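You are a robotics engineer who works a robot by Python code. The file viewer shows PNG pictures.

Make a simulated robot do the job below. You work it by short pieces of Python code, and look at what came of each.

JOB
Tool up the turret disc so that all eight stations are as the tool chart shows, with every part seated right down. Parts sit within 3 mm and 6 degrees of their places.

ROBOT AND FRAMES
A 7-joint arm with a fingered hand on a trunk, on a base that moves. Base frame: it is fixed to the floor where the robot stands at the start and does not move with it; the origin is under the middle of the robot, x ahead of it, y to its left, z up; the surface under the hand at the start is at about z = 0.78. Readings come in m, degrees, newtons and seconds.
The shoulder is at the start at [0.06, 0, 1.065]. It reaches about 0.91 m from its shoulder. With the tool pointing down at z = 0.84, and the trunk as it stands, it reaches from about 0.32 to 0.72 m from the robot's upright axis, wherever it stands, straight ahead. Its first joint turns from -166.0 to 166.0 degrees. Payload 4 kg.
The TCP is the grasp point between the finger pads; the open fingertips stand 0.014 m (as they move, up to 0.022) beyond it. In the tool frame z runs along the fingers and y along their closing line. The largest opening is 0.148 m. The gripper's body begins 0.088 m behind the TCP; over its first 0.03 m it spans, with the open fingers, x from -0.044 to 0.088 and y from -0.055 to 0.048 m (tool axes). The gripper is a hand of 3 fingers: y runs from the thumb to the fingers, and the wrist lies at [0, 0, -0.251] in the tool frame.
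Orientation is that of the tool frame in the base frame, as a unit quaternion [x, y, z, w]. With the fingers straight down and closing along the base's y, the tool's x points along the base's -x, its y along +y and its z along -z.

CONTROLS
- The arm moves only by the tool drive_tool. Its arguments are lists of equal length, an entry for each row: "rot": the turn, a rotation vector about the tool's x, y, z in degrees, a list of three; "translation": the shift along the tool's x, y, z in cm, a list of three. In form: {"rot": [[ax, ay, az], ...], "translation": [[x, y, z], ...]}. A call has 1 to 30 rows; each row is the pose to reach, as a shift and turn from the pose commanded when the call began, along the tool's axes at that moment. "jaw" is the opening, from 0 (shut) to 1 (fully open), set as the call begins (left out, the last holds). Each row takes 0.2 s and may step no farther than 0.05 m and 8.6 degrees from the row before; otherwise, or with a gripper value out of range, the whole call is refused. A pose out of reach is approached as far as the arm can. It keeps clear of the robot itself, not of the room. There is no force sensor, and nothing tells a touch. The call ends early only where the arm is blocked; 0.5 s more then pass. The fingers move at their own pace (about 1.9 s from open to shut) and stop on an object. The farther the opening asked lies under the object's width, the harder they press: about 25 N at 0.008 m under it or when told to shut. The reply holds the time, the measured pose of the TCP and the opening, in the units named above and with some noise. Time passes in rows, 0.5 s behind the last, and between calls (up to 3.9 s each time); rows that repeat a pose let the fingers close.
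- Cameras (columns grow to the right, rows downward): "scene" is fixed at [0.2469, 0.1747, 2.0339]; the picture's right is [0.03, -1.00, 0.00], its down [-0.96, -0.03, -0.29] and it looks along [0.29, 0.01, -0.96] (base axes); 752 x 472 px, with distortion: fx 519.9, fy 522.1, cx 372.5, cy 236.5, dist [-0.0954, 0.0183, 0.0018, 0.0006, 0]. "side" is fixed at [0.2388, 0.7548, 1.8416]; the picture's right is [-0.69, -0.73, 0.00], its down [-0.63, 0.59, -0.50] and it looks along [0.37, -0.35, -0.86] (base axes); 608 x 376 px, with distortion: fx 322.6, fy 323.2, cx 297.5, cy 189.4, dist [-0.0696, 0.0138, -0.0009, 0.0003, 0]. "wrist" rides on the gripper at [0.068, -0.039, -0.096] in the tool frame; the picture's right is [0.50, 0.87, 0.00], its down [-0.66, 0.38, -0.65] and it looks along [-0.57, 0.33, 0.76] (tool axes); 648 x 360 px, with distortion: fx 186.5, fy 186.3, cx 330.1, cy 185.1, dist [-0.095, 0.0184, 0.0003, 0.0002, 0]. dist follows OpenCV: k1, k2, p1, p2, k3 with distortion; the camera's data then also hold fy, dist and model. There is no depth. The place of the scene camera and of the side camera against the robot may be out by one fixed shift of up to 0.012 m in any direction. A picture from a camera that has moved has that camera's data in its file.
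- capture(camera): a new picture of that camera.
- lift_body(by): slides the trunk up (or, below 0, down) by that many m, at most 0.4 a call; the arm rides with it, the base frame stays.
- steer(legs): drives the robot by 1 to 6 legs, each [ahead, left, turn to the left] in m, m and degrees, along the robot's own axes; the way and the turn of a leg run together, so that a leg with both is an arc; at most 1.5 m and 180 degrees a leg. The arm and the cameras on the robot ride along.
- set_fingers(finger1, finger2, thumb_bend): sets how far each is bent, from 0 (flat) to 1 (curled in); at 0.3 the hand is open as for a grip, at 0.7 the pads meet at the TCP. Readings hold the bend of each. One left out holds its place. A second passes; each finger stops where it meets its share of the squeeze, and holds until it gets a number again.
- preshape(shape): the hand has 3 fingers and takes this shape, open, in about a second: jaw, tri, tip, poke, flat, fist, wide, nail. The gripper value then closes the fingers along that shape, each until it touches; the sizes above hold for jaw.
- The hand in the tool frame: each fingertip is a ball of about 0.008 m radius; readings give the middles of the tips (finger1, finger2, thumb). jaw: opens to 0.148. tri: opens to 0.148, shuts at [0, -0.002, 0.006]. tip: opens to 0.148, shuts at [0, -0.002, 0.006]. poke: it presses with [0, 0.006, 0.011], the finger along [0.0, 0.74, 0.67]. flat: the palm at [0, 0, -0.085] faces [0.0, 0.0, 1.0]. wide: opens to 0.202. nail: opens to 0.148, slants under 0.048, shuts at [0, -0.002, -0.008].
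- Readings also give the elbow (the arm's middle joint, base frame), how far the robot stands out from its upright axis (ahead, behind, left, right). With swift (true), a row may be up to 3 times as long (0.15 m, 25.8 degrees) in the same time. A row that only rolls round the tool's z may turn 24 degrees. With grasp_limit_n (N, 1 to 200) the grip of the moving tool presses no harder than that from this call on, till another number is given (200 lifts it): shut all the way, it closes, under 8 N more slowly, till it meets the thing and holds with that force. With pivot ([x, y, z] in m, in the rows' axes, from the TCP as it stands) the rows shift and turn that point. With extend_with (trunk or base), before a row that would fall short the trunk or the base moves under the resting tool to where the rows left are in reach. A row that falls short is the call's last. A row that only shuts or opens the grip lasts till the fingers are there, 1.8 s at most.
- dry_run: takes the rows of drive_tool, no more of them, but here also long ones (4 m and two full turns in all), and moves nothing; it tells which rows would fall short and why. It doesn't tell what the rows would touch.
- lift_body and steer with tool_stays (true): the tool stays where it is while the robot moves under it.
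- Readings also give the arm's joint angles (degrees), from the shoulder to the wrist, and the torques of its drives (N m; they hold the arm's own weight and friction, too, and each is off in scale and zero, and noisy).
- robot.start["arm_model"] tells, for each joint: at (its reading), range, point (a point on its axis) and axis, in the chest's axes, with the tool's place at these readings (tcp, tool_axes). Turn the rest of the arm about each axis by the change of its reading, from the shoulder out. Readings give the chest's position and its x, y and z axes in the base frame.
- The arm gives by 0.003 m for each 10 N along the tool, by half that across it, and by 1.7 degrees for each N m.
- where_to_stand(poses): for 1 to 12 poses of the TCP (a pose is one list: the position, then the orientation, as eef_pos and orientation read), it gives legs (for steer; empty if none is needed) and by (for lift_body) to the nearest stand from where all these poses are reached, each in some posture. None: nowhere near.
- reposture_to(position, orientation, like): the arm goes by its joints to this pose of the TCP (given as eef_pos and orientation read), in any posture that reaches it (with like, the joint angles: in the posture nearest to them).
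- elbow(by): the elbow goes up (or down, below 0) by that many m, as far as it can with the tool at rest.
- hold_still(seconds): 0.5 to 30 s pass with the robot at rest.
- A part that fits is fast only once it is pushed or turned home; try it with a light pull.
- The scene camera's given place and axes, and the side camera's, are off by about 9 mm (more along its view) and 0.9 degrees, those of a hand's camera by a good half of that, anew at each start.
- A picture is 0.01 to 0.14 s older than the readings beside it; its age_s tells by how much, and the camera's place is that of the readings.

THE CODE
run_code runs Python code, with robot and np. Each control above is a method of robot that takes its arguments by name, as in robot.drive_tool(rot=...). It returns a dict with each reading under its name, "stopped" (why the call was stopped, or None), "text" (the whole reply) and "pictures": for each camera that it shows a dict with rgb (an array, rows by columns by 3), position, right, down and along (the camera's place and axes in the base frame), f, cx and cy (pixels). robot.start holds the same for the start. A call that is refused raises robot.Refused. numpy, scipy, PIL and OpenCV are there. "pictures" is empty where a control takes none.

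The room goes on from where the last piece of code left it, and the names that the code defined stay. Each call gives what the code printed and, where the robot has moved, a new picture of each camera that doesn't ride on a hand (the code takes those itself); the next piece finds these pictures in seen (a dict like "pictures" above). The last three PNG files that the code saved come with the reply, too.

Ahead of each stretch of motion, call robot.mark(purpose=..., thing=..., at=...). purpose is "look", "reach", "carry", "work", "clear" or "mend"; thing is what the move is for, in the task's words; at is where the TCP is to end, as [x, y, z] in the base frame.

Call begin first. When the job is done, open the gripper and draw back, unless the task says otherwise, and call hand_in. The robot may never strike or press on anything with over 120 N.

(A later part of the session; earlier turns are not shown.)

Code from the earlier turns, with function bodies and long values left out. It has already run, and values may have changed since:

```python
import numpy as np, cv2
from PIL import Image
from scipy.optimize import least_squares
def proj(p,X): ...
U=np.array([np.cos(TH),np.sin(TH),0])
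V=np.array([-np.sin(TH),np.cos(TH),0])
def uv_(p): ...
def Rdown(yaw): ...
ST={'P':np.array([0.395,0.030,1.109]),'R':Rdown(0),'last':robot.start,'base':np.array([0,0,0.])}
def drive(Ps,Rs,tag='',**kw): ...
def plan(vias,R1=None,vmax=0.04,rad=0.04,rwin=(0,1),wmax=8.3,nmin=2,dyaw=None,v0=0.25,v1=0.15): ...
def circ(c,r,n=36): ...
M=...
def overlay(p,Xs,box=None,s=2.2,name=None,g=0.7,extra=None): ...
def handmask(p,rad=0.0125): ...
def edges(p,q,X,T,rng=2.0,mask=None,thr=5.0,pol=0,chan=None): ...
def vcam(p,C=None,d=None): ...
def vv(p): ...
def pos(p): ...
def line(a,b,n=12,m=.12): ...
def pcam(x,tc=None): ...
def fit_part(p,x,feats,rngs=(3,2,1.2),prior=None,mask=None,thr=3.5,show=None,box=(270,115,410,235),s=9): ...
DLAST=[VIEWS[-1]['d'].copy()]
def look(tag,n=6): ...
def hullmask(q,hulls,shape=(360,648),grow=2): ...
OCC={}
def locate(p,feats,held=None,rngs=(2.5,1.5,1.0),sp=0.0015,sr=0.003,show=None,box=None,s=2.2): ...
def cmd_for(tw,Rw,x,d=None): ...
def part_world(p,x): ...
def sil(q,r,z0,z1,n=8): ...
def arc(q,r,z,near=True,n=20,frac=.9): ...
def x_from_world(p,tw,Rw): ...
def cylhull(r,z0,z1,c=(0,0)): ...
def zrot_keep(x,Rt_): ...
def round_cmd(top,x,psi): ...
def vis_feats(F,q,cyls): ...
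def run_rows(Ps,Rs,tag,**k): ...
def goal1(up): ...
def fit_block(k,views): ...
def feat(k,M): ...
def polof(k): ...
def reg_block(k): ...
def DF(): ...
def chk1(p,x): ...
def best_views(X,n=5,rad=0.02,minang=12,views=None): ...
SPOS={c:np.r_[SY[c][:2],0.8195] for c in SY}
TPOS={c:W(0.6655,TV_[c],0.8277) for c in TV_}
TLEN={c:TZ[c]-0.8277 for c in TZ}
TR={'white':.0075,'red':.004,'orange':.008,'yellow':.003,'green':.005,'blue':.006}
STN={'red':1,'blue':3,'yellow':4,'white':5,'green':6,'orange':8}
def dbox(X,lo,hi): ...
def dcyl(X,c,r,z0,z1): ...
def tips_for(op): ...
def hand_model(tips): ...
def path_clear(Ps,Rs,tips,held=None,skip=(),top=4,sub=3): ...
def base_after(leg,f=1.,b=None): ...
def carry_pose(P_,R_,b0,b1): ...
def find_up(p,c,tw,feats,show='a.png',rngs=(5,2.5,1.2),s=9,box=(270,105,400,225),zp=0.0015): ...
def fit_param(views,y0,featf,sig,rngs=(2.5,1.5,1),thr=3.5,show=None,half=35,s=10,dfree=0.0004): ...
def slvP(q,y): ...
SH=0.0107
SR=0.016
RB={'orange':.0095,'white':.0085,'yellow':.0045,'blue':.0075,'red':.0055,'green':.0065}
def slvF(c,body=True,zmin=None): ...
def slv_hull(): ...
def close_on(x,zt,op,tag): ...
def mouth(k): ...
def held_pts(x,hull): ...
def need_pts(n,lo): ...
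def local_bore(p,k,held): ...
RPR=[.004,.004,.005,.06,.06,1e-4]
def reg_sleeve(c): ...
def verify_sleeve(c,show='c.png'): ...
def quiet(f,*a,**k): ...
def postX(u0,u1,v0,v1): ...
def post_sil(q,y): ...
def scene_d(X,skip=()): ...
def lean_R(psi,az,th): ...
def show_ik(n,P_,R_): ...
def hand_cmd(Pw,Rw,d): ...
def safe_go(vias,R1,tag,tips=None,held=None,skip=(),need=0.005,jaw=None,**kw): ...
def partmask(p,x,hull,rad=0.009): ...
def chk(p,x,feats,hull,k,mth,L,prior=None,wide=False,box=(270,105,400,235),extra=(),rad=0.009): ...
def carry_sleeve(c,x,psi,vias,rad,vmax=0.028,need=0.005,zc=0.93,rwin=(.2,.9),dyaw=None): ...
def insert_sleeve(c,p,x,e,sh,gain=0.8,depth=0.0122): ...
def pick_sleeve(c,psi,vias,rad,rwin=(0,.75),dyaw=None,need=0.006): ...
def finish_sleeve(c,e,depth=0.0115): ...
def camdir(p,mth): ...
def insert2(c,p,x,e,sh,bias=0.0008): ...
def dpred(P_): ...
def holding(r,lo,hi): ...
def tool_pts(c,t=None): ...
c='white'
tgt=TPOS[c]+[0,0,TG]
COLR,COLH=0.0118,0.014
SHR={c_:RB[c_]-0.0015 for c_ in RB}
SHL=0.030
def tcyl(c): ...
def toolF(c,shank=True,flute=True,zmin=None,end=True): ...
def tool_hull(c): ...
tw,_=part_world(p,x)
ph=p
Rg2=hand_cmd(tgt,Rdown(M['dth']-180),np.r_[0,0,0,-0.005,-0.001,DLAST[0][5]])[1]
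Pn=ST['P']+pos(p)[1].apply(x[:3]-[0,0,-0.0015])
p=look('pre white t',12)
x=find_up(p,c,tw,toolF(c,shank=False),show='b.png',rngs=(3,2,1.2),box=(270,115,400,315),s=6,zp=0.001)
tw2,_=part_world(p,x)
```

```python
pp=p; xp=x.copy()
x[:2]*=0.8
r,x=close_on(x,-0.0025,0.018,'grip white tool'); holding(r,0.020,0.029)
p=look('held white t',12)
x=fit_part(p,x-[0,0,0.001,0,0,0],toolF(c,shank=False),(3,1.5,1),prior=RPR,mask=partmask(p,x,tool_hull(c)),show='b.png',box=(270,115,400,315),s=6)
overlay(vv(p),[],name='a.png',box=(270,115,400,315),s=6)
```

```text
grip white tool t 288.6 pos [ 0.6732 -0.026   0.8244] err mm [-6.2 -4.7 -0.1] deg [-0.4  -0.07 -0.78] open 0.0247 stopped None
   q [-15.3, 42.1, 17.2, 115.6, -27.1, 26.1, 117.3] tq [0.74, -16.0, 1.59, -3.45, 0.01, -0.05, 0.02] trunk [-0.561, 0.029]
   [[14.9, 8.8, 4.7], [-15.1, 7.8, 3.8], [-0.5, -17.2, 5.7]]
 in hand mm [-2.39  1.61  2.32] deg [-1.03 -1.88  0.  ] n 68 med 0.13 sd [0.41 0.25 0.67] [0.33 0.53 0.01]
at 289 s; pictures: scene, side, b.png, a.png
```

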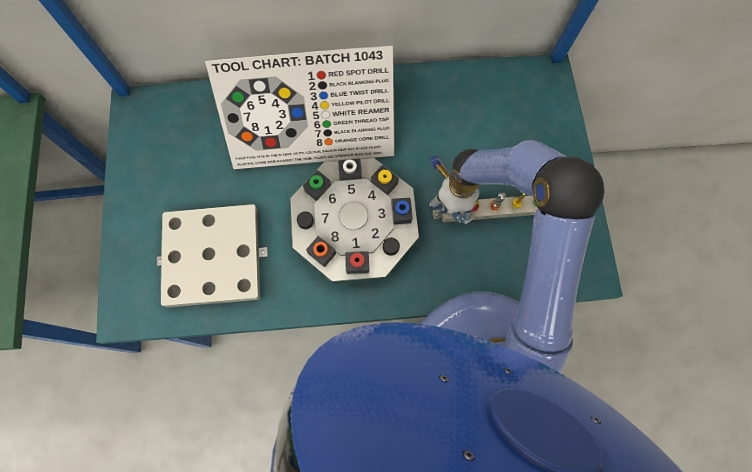

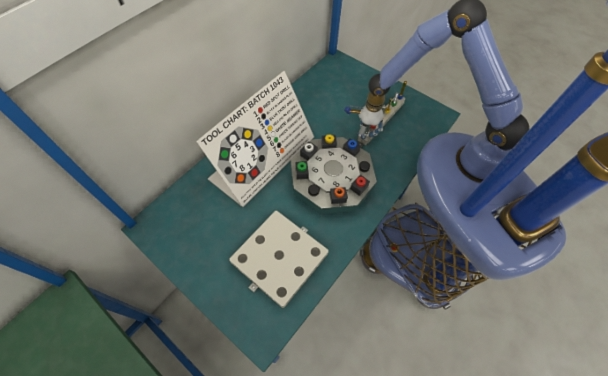

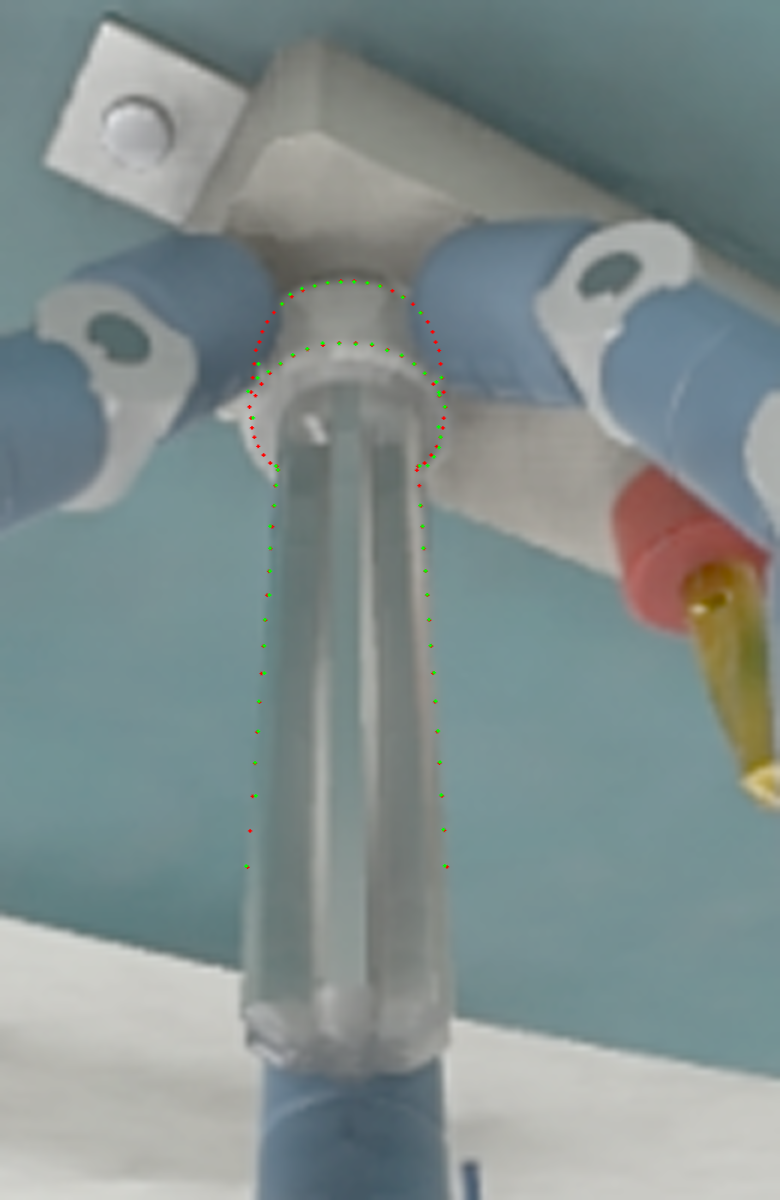

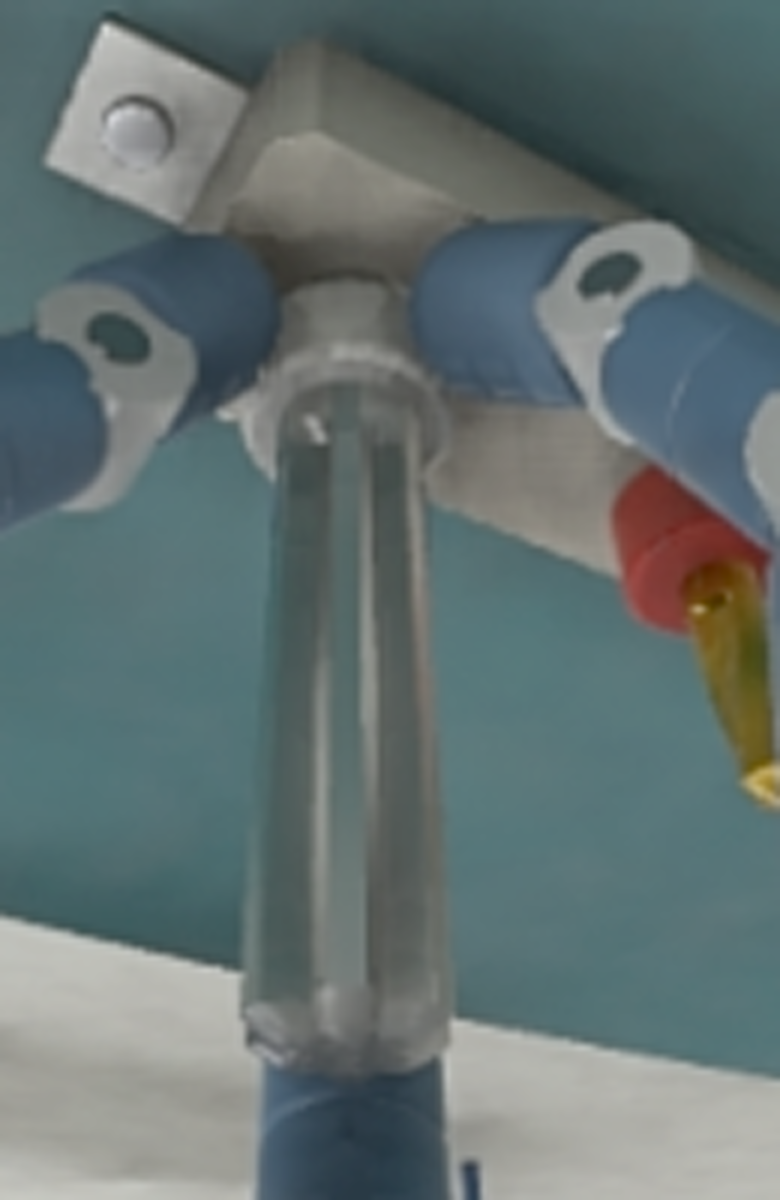

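```python
phd=p
robot.mark(purpose='carry',thing='white reamer for station 5',at=(SPOS['white']+[0,0,0.016]).tolist())
Ps,Rs=plan([ST['P']+[0,0,0.075]],None,vmax=0.016,v0=.2,v1=.4)
r=run_rows(Ps,Rs,'lift white tool'); holding(r,0.020,0.029); print(np.round(np.array(r['fingertips'])*1000,1).tolist())
p=look('lifted white t',14)
overlay(vv(p),[],name='a.png',box=(270,115,400,315),s=6)
overlay(vv(p),[],name='b.png',box=(295,125,365,205),s=14,g=.6)
```

```text
lift white tool t 290.3 pos [ 0.6727 -0.026   0.9017] err mm [-6.7 -4.7  2.2] deg [-0.4  -0.07 -0.78] open 0.0241 stopped None
   q [-9.1, 32.2, 24.8, 116.1, -22.3, 36.3, 113.2] tq [0.16, -13.7, 1.3, -4.33, -0.09, -0.04, 0.07] trunk [-0.561, 0.029]
[[14.9, 8.8, 4.7], [-15.1, 7.8, 3.8], [-0.5, -17.2, 5.7]]
at 290 s; pictures: scene, side, a.png, b.png
```

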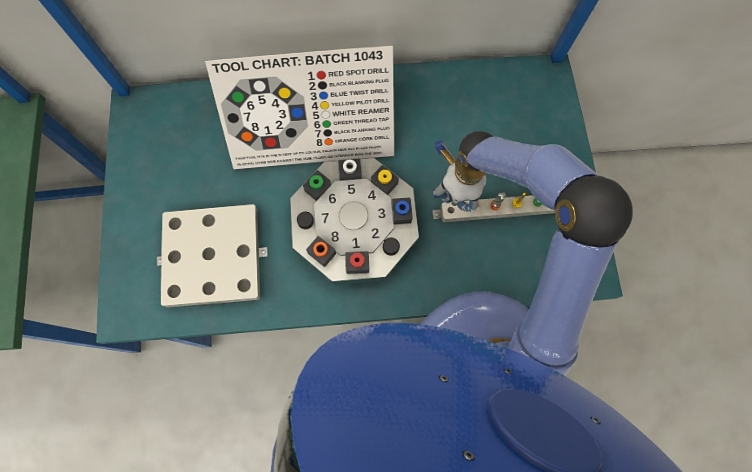

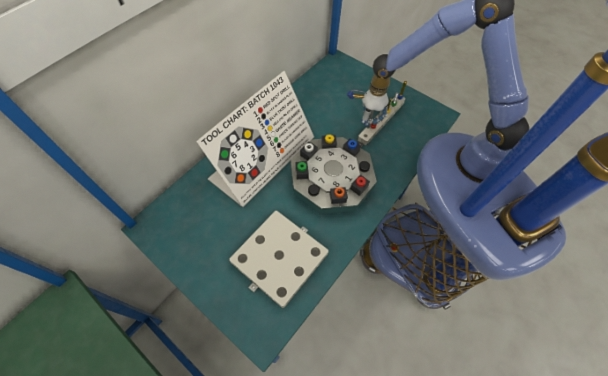

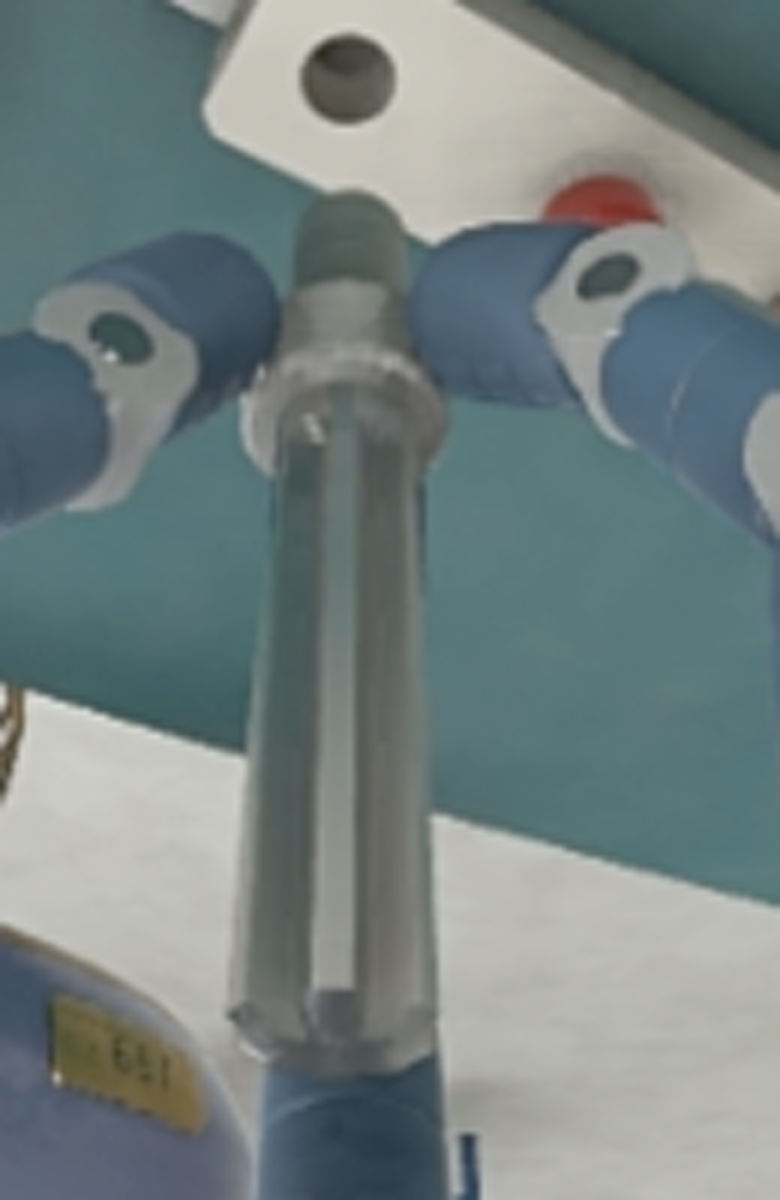

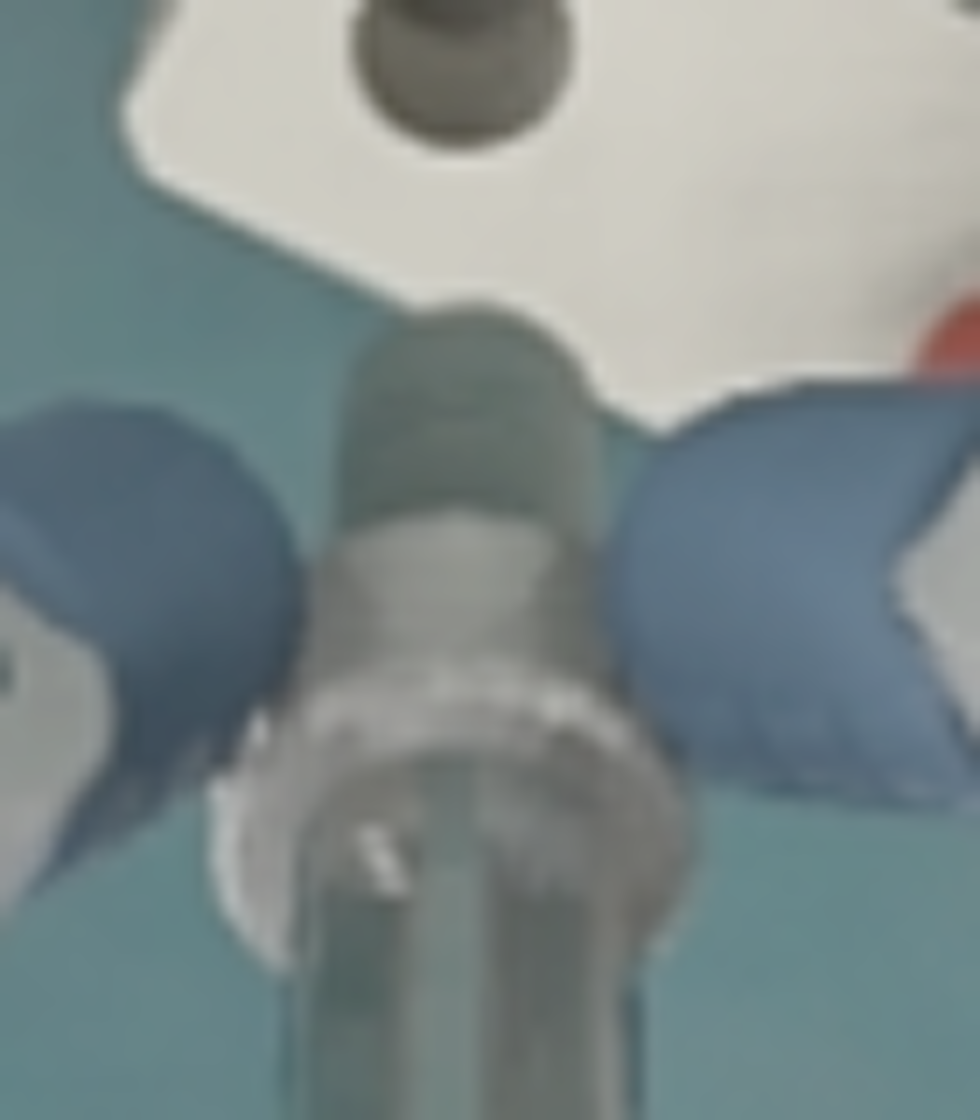

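```python
pl=p
locate(pl,DF(),rngs=(4,2.5,1.5,1),sp=0.002,sr=0.004)
def shiftq(q,t): q2=dict(q); q2['position']=q['position']-t; return q2
def wf(f,t,pol=0,ok=None): return (f[0]+t,f[1],pol) if ok is None else (f[0]+t,f[1],pol,ok)
zs={round(float(vcam(v_)['position'][2]),2):n_ for v_,n_ in((pl,'l'),(ph,'h'),(pp,'p'))}; print(zs)
def rackF(q,y):
    hx,hy,zr,rh,dep,wn,wf_,en,zc,cr,ch,rx,ry,rfl=y; h=np.array([hx,hy,zr]); F={}
    k=zs[min(zs,key=lambda a:abs(a-q['position'][2]))]
    F['far']=(*line(h+U*wf_+V*0.018,h+U*wf_-V*0.03,14,.02),0); F['near']=(*line(h-U*wn+V*0.018,h-U*wn-V*0.04,16,.02),0); F['end']=(*line(h+V*en+U*.014,h+V*en-U*.014,10,.02),0)
    if k=='l':
        F['hole']=(*circ(h,rh,24),0); F['floor']=wf(arc(shiftq(q,h),rh,-dep,False,9,.35),h)
        F['near']=(*line(h-U*wn+V*0.018,h-U*wn+V*0.002,8,.02),0)
    else:
        X=F['near'][0]; s_=(X-h)@V; F['near']=(*F['near'],(s_>0.003)|(s_<-0.03))
        t=np.array([hx,hy,zc]); qq=shiftq(q,t)
        F['wn']=wf(arc(qq,cr,0,True,16,.9),t)
        a_=arc(qq,cr,0,False,26,.97); F['wf']=wf(a_,t,0,abs(np.arange(26)-12.5)>8)
        for i,s_ in enumerate(sil(qq,rfl,0.012,0.056,14)): F['f%d'%i]=wf(s_,t)
        if k=='p':
            t=np.array([rx,ry,zc]); qq=shiftq(q,t)
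            F['rn']=wf(arc(qq,cr,0,True,16,.9),t); F['rb']=wf(arc(qq,cr,-ch,True,16,.9),t); F['rf']=wf(arc(qq,cr,0,False,26,.97),t,0,abs(np.arange(26)-12.5)>4.5)
            for i,s_ in enumerate(sil(qq,cr+.0002,-ch,0,5)): F['rs%d'%i]=wf(s_,t)
    return F
tw0=TPOS['white']+[-0.0009,0.001,0]; tr0=TPOS['red']+[-0.0009,0.001,0]
y0=[tw0[0],tw0[1],.8085,.0085,.025,.0205,.0205,.0245,.8277,.0117,.0135,tr0[0],tr0[1],.0078]
y=fit_param([pl,ph,pp],y0,rackF,[.003,.003,.003,.001,.006,.002,.002,.002,.003,.001,.002,.003,.003,.001],rngs=(2.5,1.5,1,1),show='a.png',half=60,s=5,dfree=0.0005)
print(uv_(np.r_[y[:2],0]),uv_(np.r_[y[11:13],0]))
```

```text
hand off mm [-7.78 -4.83  1.36] deg [-0.62 -0.12 -0.86] n 85 med 0.08 sd [0.25 0.14 0.31] [0.1  0.08 0.06]
{1.0: 'l', 0.98: 'h', 0.92: 'p'}
 y [672.18 -26.59 807.61   8.61  22.11  21.71  21.87  23.77 826.69  11.63  12.83 678.85 -81.96   6.92  -0.34  -0.38   0.24  -0.29   0.12   0.15] 
 sd [0.48 0.38 1.34 0.12 0.65 0.3  0.21 0.24 1.11 0.12 0.29 0.44 0.9  0.11 0.19 0.18 0.43 0.26 0.21 0.44] med 0.11
  {(0, 'far'): (14, -0.08), (0, 'near'): (8, -0.06), (0, 'end'): (6, -0.12), (0, 'hole'): (24, -0.01), (0, 'floor'): (9, 0.03), (1, 'far'): (14, 0.05), (1, 'near'): (7, 0.08), (1, 'end'): (5, 0.36), (1, 'wn'): (15, -0.05), (1, 'wf'): (7, -0.12), (1, 'f0'): (10, 0.35), (1, 'f1'): (10, 0.11), (2, 'far'): (7, 0.06), (2, 'near'): (7, -0.01), (2, 'end'): (3, -0.08), (2, 'wn'): (14, -0.01), (2, 'wf'): (9, -0.13), (2, 'f0'): (1, 0.49), (2, 'f1'): (6, 0.17), (2, 'rn'): (12, -0.04), (2, 'rb'): (14, 0.08), (2, 'rf'): (16, 0.04), (2, 'rs0'): (5, -0.26), (2, 'rs1'): (5, -0.0)}
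[ 0.6637 -0.1095  0.    ] [ 0.6635 -0.1652  0.    ]
at 290 s; pictures: a.png
```

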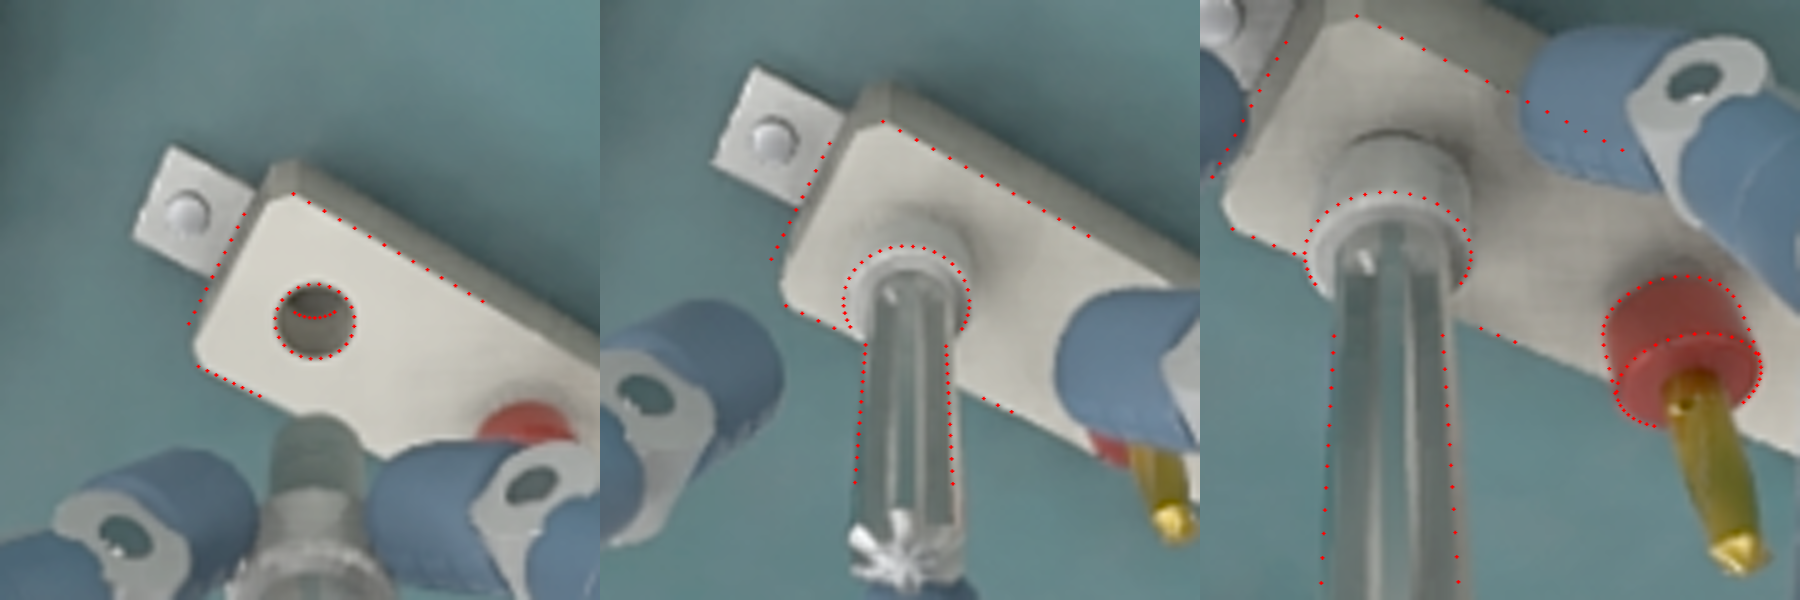

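```python
dT=np.array([y[0],y[1],y[8]])-TPOS['white']; print(dT)
for c_ in TPOS: TPOS[c_]=TPOS[c_]+[dT[0],0.0004,dT[2]]
TPOS['white']=np.array([y[0],y[1],y[8]])
COLR,COLH,TL=0.0119,0.0131,0.0412; SHL=TL-COLH; SHR={c_:RB[c_]-0.001 for c_ in RB}
TIP={}
def toolF(c,shank=True,flute=True,zmin=None,end=True,tip=True):
    def F_(q):
        F={'far':(*arc(q,COLR-0.0003,0,False,26,.95),0),'bot':(*arc(q,COLR-0.0003,-COLH+0.0003,True,20,.95),0),'near':(*arc(q,COLR-0.0003,0,True,16,.85),0)}
        for i,s_ in enumerate(sil(q,COLR,-COLH,0,5)): F['s%d'%i]=(*s_,0)
        if flute:
            for i,s_ in enumerate(sil(q,TR[c],0.004,TLEN[c]-0.006,16)): F['f%d'%i]=(*s_,0)
        if shank:
            if zmin is None and end: F['end']=(*arc(q,SHR[c]-0.0002,-TL,True,14,.95),0)
            for i,s_ in enumerate(sil(q,SHR[c],zmin or -TL,-COLH,14)): F['t%d'%i]=(*s_,0)
        F=vis_feats(F,q,tcyl(c))
        if tip and c in TIP: F['tip']=(*arc(q,TIP[c][0],TIP[c][1],False,12,TIP[c][2]),0)
        return F
    return F_
xp=x_from_world(pp,TPOS['white']+[0.00029,-0.00012,-0.00015],zrot_keep(np.zeros(6),pos(pp)[1])); print(xp)
q=pcam(xp); q['rgb']=pp['rgb']
im=[overlay(q,[arc(q,.0065,z_,False,12,.6)[0] for z_ in(.064,.066)]+[s_[0] for s_ in sil(q,.008,.03,.064,10)],box=(300,262,360,308),s=14,g=.7)]
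im.append(overlay(vv(pl),[],box=(300,262,360,308),s=14,g=.7)); Image.fromarray(np.hstack(im)).save('a.png')
x=np.array([-0.0002,0,-0.0008,0,0,0.])
x=fit_part(pl,x,toolF(c),(3,1.5,1,1),prior=[.0005,.0005,.003,.05,.05,1e-4],mask=partmask(pl,x,tool_hull(c)),show='b.png',box=(285,130,375,310),s=7)
```

```text
[-0.0019  0.0008 -0.001 ]
[-0.0018  0.0018 -0.0013  0.0022  0.0008  0.    ]
 in hand mm [-0.29  0.07 -0.72] deg [-0.23  1.    0.  ] n 86 med 0.22 sd [0.29 0.17 0.5 ] [0.15 0.24 0.01]
at 290 s; pictures: a.png, b.png
```

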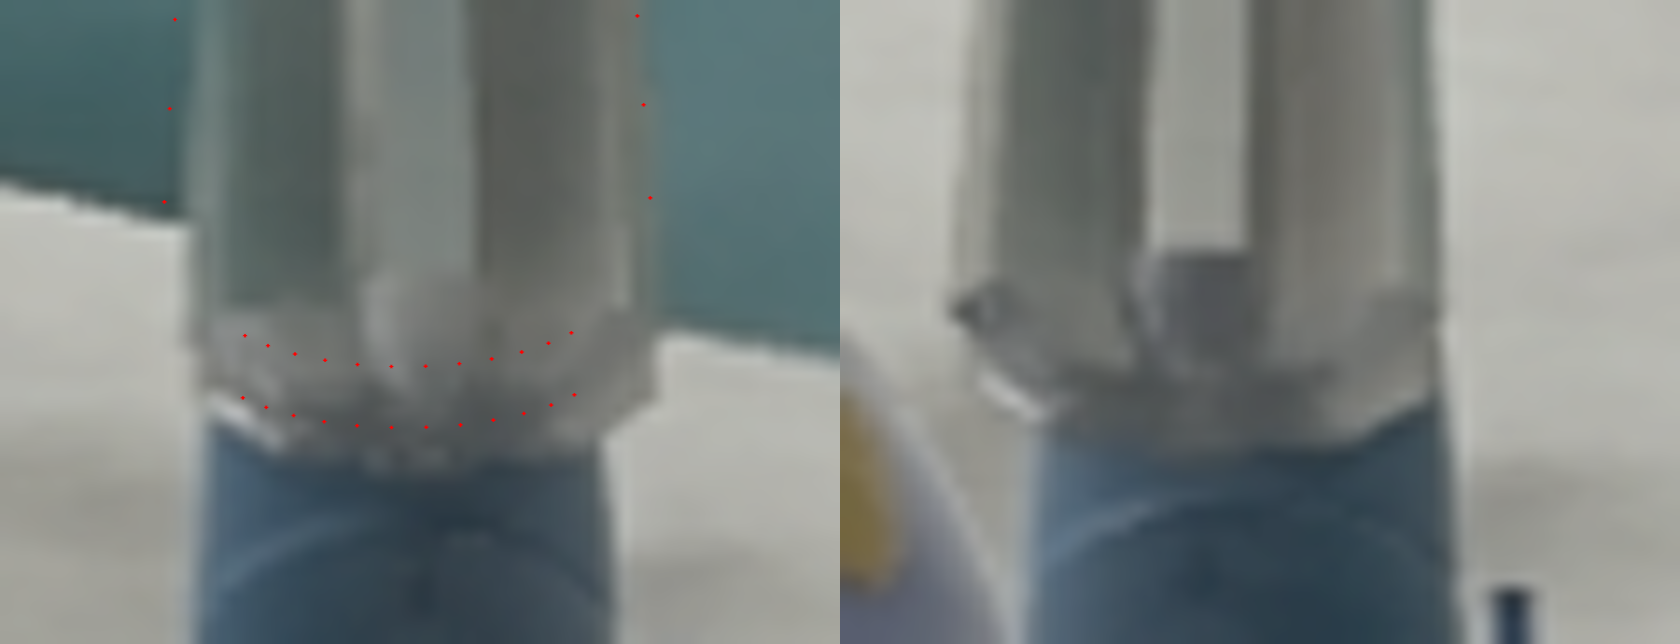

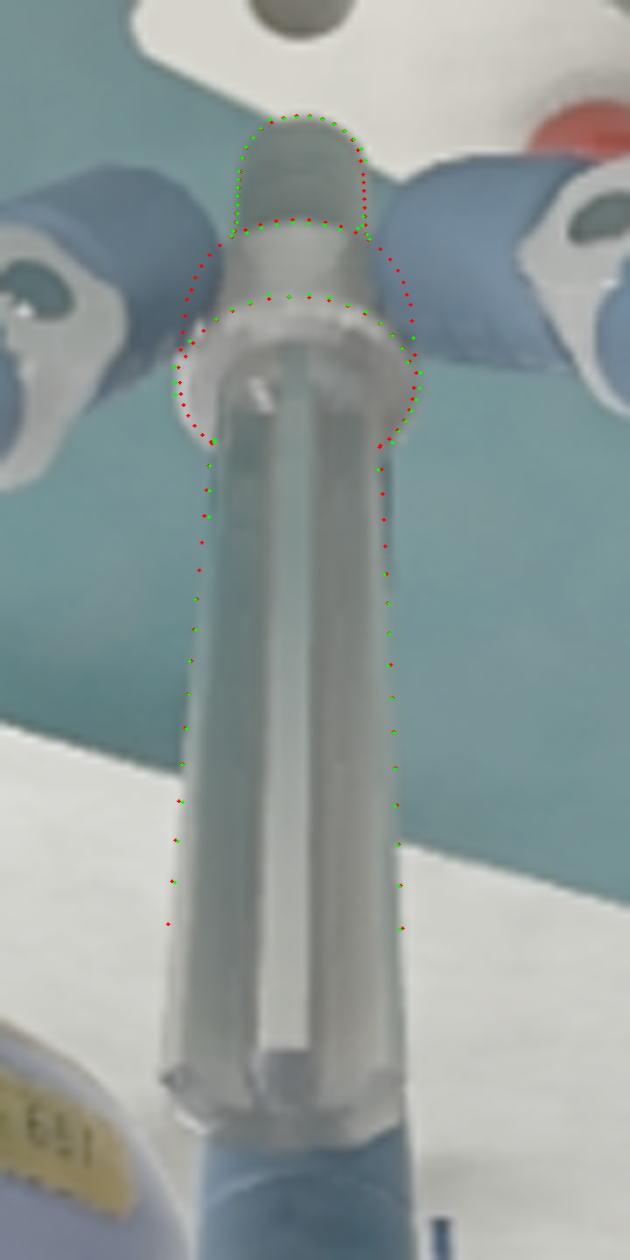

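```python
def resid(p,x,feats,mask=None,rng=1.5):
    q=pcam(x); out={}
    for k,f in feats(q).items():
        I,Q,N=edges(p,q,f[0],f[1],rng,mask,thr=3.5)
        if len(I):
            X=f[0][I]; e_=np.c_[X[:,:2],0*X[:,0]]; e_/=np.linalg.norm(e_,axis=1)[:,None]
            g=((proj(q,X+e_*0.001)-proj(q,X))*N).sum(1); a=((Q-proj(q,X))*N).sum(1)
            out[k]=(len(I),round(float(np.median(a/g)),2))
    print('  radial mm',out)
TIP['white']=(0.0065,0.0672,0.55)
xp2=fit_part(pp,xp,toolF(c,shank=False,flute=False),(1.5,1),prior=[.0004,.0004,.0004,.002,.002,1e-4],mask=handmask(pp,.01)&0); resid(pp,xp2,toolF(c,shank=False))
mk=partmask(pl,x,tool_hull(c)); mk[285:305,305:355]=0
resid(pl,x,toolF(c),mk,2.5)
x2=fit_part(pl,x,toolF(c),(2.5,1.5,1,1),prior=[.0007,.0007,.003,.05,.05,1e-4],mask=mk,show='b.png',box=(305,135,355,175),s=20); resid(pl,x2,toolF(c),mk)
```

```text
in hand mm [-1.48  2.03 -1.55] deg [ 0.14  0.04 -0.  ] n 63 med 0.23 sd [0.13 0.1  0.1 ] [0.11 0.11 0.01]
  radial mm {'far': (13, 0.22), 'bot': (17, 0.13), 'near': (13, 0.07), 's0': (4, -0.53), 's1': (3, -0.04), 'f0': (15, -0.49), 'f1': (12, 0.0), 'tip': (12, 0.07)}
  radial mm {'far': (13, 0.58), 'bot': (15, -0.41), 'near': (15, 0.1), 's0': (4, -0.86), 's1': (3, -0.96), 'f0': (14, -0.28), 'f1': (11, -0.07), 'end': (13, 0.06), 't0': (7, 0.05), 't1': (5, 0.87), 'tip': (10, 2.03)}
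 in hand mm [-0.07 -0.06 -1.63] deg [-0.06  1.37  0.  ] n 105 med 0.25 sd [0.18 0.11 0.18] [0.17 0.27 0.01]
  radial mm {'far': (14, 0.44), 'bot': (13, -0.09), 'near': (15, 0.54), 's0': (3, 0.21), 's1': (3, -0.5), 'f0': (13, -0.3), 'f1': (13, -0.04), 'end': (13, 0.02), 't0': (8, 0.05), 't1': (6, 0.64), 'tip': (9, -0.25)}
at 290 s; pictures: b.png
```

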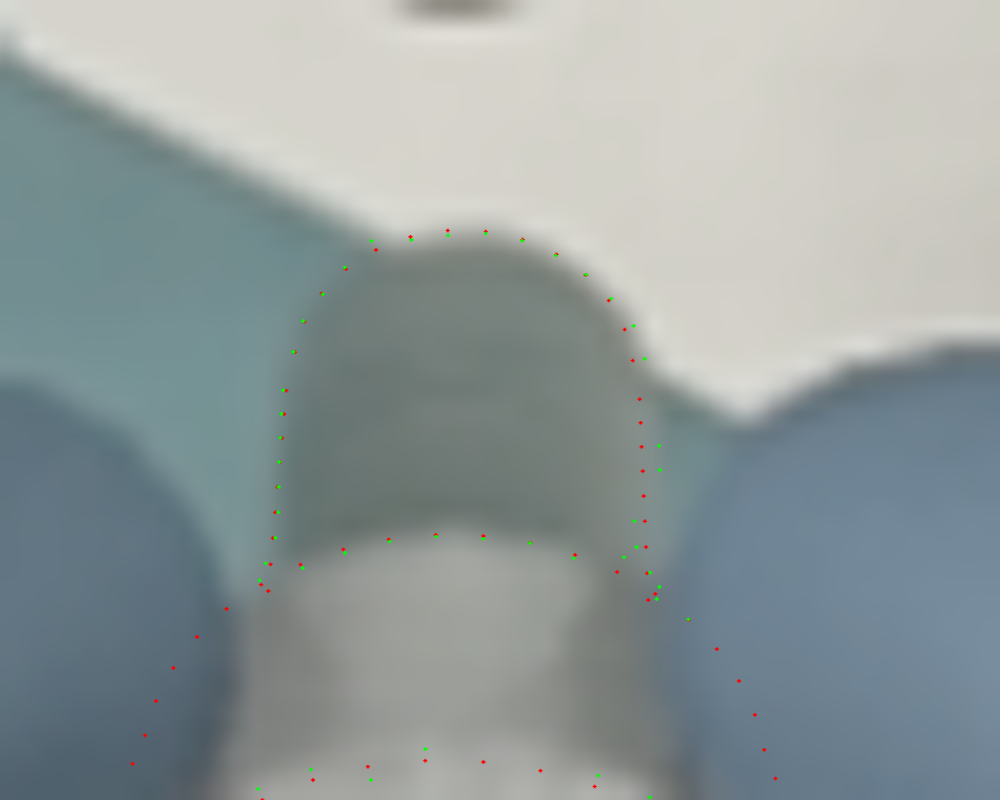

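```python
SHR={c_:RB[c_]-0.0007 for c_ in RB}; x=(x+x2)/2
TPR=[.0007,.0007,.003,.05,.05,1e-4]
def tmask(p,x,c):
    mk=handmask(p,0.009)&(1-hullmask(pcam(x),[tool_hull(c)[0],tool_hull(c)[2]],grow=3))
    # the two near fingers still hide the collar's sides
    return mk
def local_sleeve(p,c,held):
    q=vcam(p); m=handmask(p,0.0098)|held; y=np.zeros(2); t0=SPOS[c]
    def FF(y):
        t=t0+np.r_[y,0]; qq=shiftq(q,t)
        F={'bore':circ([0,0,0],RB[c],40),'near':arc(qq,SR,0,True,24,.95),'bot':arc(qq,SR,-SH,True,24,.95)}
        return {k:(f[0]+t,f[1]) for k,f in F.items()}
    for rng in (1.5,1):
        E={k:edges(p,q,*f,rng,m,thr=4) for k,f in FF(y).items()}
        def res(y):
            F=FF(y); res.k={}; r=[]
            for k,(I,Q,N) in E.items():
                if len(I): a=((proj(q,F[k][0][I])-Q)*N).sum(1); r.append(a*(1.5 if k=='bore' else 1)); res.k[k]=(len(I),round(float(np.median(a)),2))
            return np.concatenate(r+[y/0.002*0.3])
        s_=least_squares(res,y,loss='cauchy',f_scale=.3,x_scale=.001); y=s_.x; res(y)
    print(' local sleeve shift',np.round(y*1000,2),res.k); p['sF']=[f[0] for f in FF(y).values()]; return np.r_[y,0]
def chkT(p,x,c,wide=False,zmin=None,box=(295,120,365,200),prior=None,name='a.png'):
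    F=toolF(c,zmin=zmin)
    x=fit_part(p,x,F,(2,1.2,1),prior=prior or TPR,mask=tmask(p,x,c)); resid(p,x,F,tmask(p,x,c))
    hm=hullmask(pcam(x),tool_hull(c),grow=1)
    locate(p,DF(),held=hm,rngs=(5,3,1.5,1) if wide else (2.5,1.5,1),sp=0.003,sr=0.005); p['occ']=dict(OCC); p['x']=x.copy()
    sh=local_sleeve(p,c,hm); tw,Rw=part_world(p,x); e=tw+Rw.apply([0,0,-TL])-SPOS[c]-sh; cd=camdir(p,SPOS[c]); lat=np.cross([0,0,1.],cd)
    print(' end-bore',np.round(e*1000,2),'toward cam %.2f side %.2f'%(e@cd*1000,e@lat*1000),'lean deg',np.round(np.degrees(Rw.apply([0,0,1.])[:2]),2))
    Xs=[tw+Rw.apply(f[0]) for f in F(pcam(x)).values()]
    a=overlay(vv(p),p['sF'],box=box,s=12,g=.6,extra=proj(vv(p),np.vstack(Xs))); b=overlay(vv(p),[],box=box,s=12,g=.6); Image.fromarray(np.hstack([a,b])).save(name)
    return x,e,sh
def carry_tool(c,x,psi,vias,rad,vmax=0.026,need=0.005,zc=0.955,rwin=(.2,.9),dyaw=None,off=(0,0,0),v0=.3):
    k=STN[c]; DLAST[0]=dpred(SPOS[c]); Pc,Rc=round_cmd(SPOS[c]+off+[0,0,TL+0.008],x,psi)
    robot.mark(purpose='carry',thing='%s for station %d'%(TNAME[c],k),at=(SPOS[c]+[0,0,0.014]).tolist())
    r=safe_go(vias+[[Pc[0],Pc[1],zc],Pc],Rc,'over %dt'%k,held=held_pts(x,tool_hull(c)),skip=('t'+c,'table','rack'),need=need,vmax=vmax,rad=rad,rwin=rwin,v0=v0,dyaw=dyaw)
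    holding(r,0.020,0.029); print('  ',np.round(np.array(r['fingertips'])*1000,1).tolist())
    p=look('over %dt'%k,14); return (p,)+chkT(p,x,c,wide=True)
TNAME={'white':'white reamer','red':'red spot drill','orange':'orange core drill','yellow':'yellow pilot drill','green':'green thread tap','blue':'blue twist drill'}
P0=ST['P'].copy()
p,x,e,sh=carry_tool('white',x,-180,[P0+[0,0,0.056]+0.01*V],[0.045,0.02],off=np.array([-.0003,-.0006,0]))
```

```text
clear mm [('swhite', np.float64(8.0), 'row 13', 'part'), ('B5', np.float64(18.7), 'row 13', 'part'), ('syellow', np.float64(26.2), 'row 9', 'part'), ('B4', np.float64(36.9), 'row 9', 'part')]
over 5t t 293.6 pos [0.7493 0.2277 0.9375] err mm [-0.8 -5.3  0.6] deg [-0.23 -0.17 -0.84] open 0.024 stopped None
   q [-38.5, 53.6, 27.1, 67.6, -23.3, 64.8, 130.6] tq [0.76, -20.49, 2.41, -5.39, 0.0, -0.16, 0.07] trunk [-0.561, 0.029]
   [[15.4, 7.6, 5.6], [-14.0, 7.6, 4.7], [-0.5, -17.2, 5.7]]
 in hand mm [ 0.5   0.08 -1.67] deg [-0.29  0.82  0.  ] n 102 med 0.22 sd [0.19 0.11 0.17] [0.15 0.29 0.01]
  radial mm {'far': (14, -0.15), 'bot': (11, -0.18), 'near': (14, 0.38), 's0': (3, -0.51), 's1': (2, -0.29), 'f0': (12, 0.07), 'f1': (11, 0.1), 'end': (12, 0.06), 't0': (9, 0.06), 't1': (8, 0.0), 'tip': (9, -0.02)}
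 hand off mm [-2.27 -6.81  0.4 ] deg [-0.29 -0.21 -0.88] n 211 med 0.17 sd [0.1  0.13 0.15] [0.05 0.06 0.05]
 local sleeve shift [-0.49 -0.48] {'bore': (15, -0.03), 'near': (19, -0.29), 'bot': (24, 0.08)}
 end-bore [0.99 0.09 8.29] toward cam 0.86 side -0.50 lean deg [0.13 0.31]
at 294 s; pictures: scene, side, a.png
```

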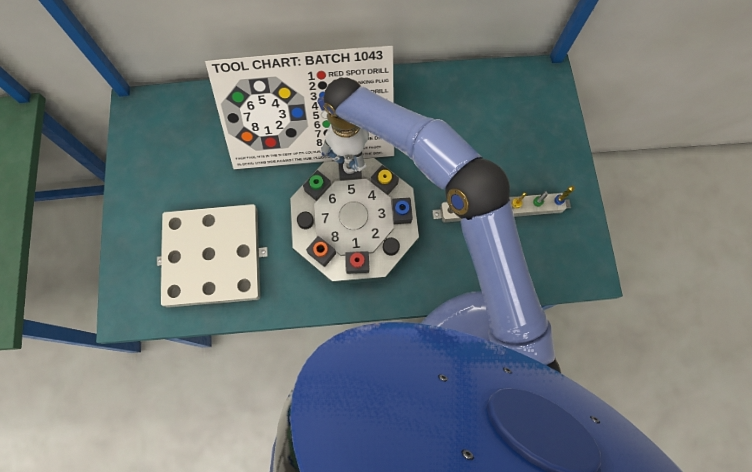

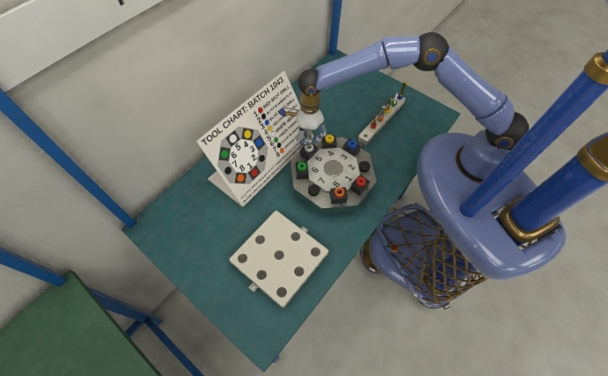

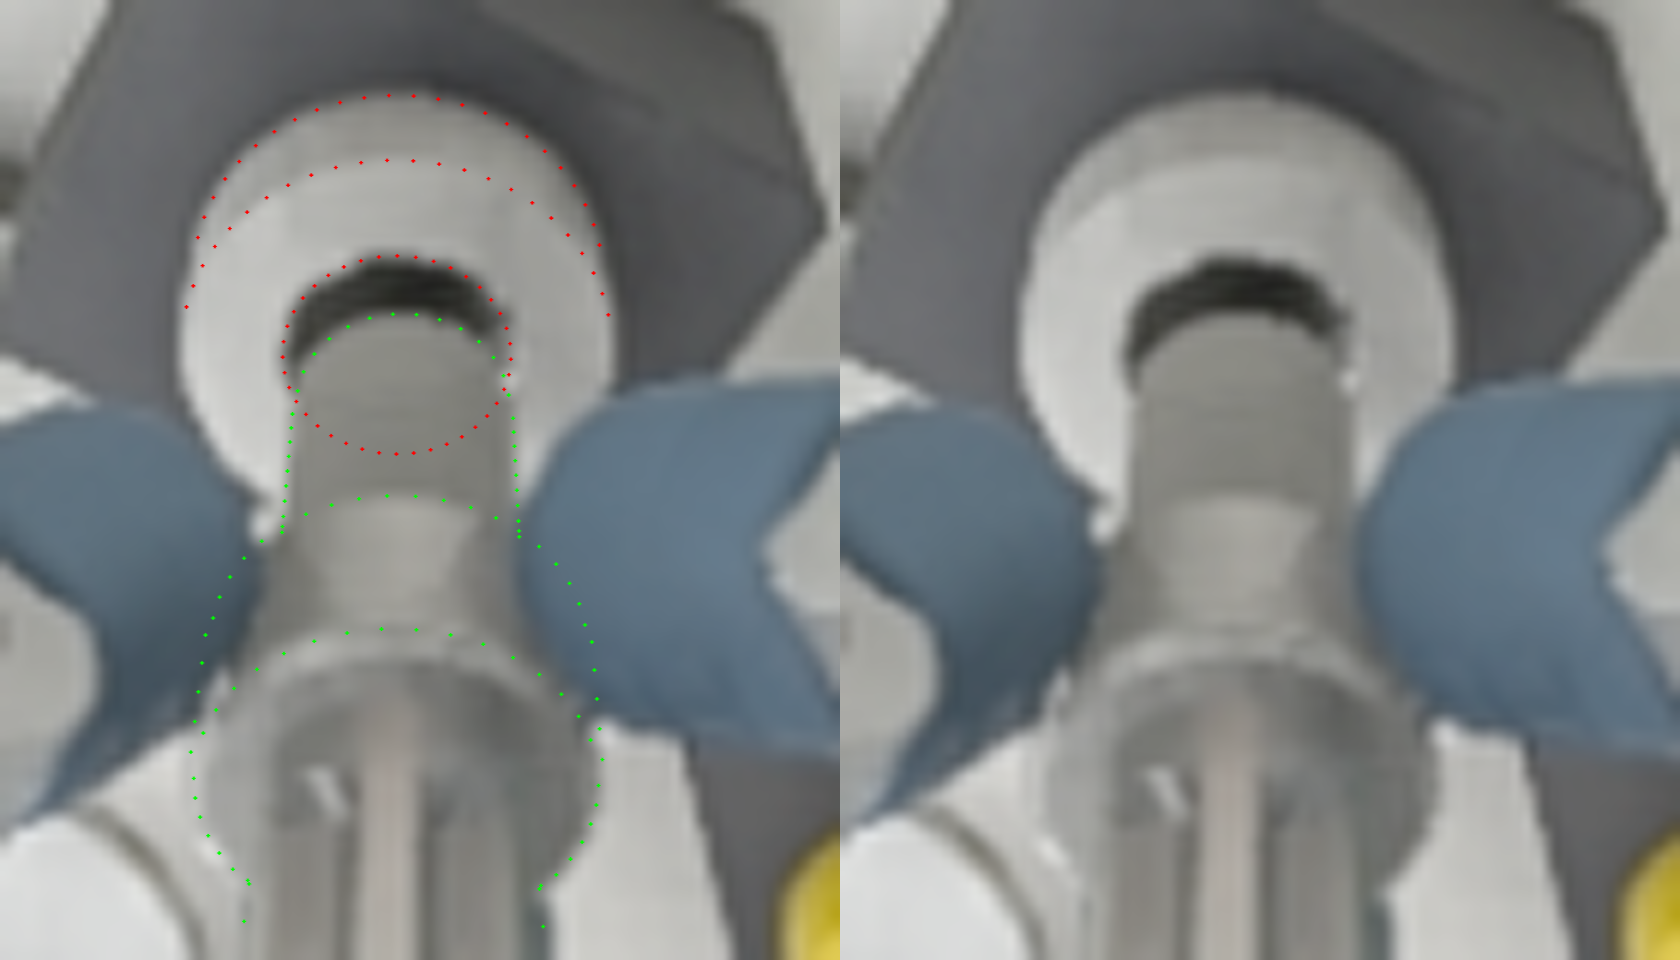

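```python
BIAS=[0.0002]
def alignT(c,p,x,e,h=0.0018,gain=0.9):
    k=STN[c]; off=e+BIAS[0]*camdir(p,SPOS[c]); off[2]=0; tw,Rw=part_world(p,x); lean=np.degrees(np.arccos(Rw.apply([0,0,1.])[2]))
    if lean>1.2:
        Pa,Ra=cmd_for(tw+Rw.apply([0,0,-TL])-off-[0,0,e[2]-h]+[0,0,TL],zrot_keep(x,pos(p)[1]),x)
    else: Pa,Ra=ST['P']-off*gain-[0,0,e[2]-h],ST['R']
    r=drive([Pa+[0,0,max(0,e[2]-h)*.4],Pa],[Ra]*2,'align %dt'%k)
    p=look('align %dt'%k,14); return (p,)+chkT(p,x,c)
p,x,e,sh=alignT(c,p,x,e)
```

```text
align 5t t 294.4 pos [0.7469 0.2274 0.9305] err mm [-2.2 -5.4  0.1] deg [-0.23 -0.17 -0.84] open 0.024 stopped None
   q [-38.6, 54.0, 26.9, 67.9, -23.4, 64.0, 130.7] tq [0.36, -20.11, 2.33, -5.64, -0.05, -0.09, 0.02] trunk [-0.561, 0.029]
 in hand mm [ 0.38 -0.01 -1.12] deg [0.74 2.86 0.  ] n 92 med 0.25 sd [0.18 0.11 0.16] [0.16 0.28 0.01]
  radial mm {'far': (14, 0.29), 'bot': (10, -0.6), 'near': (11, 0.24), 's0': (1, -0.56), 's1': (3, -0.34), 'f0': (12, 0.06), 'f1': (9, 0.49), 'end': (13, 0.22), 't0': (9, -0.06), 't1': (7, -0.03), 'tip': (8, 0.05)}
 hand off mm [-1.88 -6.11  0.62] deg [-0.3  -0.22 -0.87] n 204 med 0.15 sd [0.1  0.13 0.15] [0.05 0.06 0.05]
 local sleeve shift [-0.49 -0.55] {'near': (16, -0.04), 'bot': (24, 0.02)}
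 end-bore [1.56 1.65 1.49] toward cam 2.23 side 0.42 lean deg [-1.77 -0.95]
at 294 s; pictures: scene, side, a.png
```

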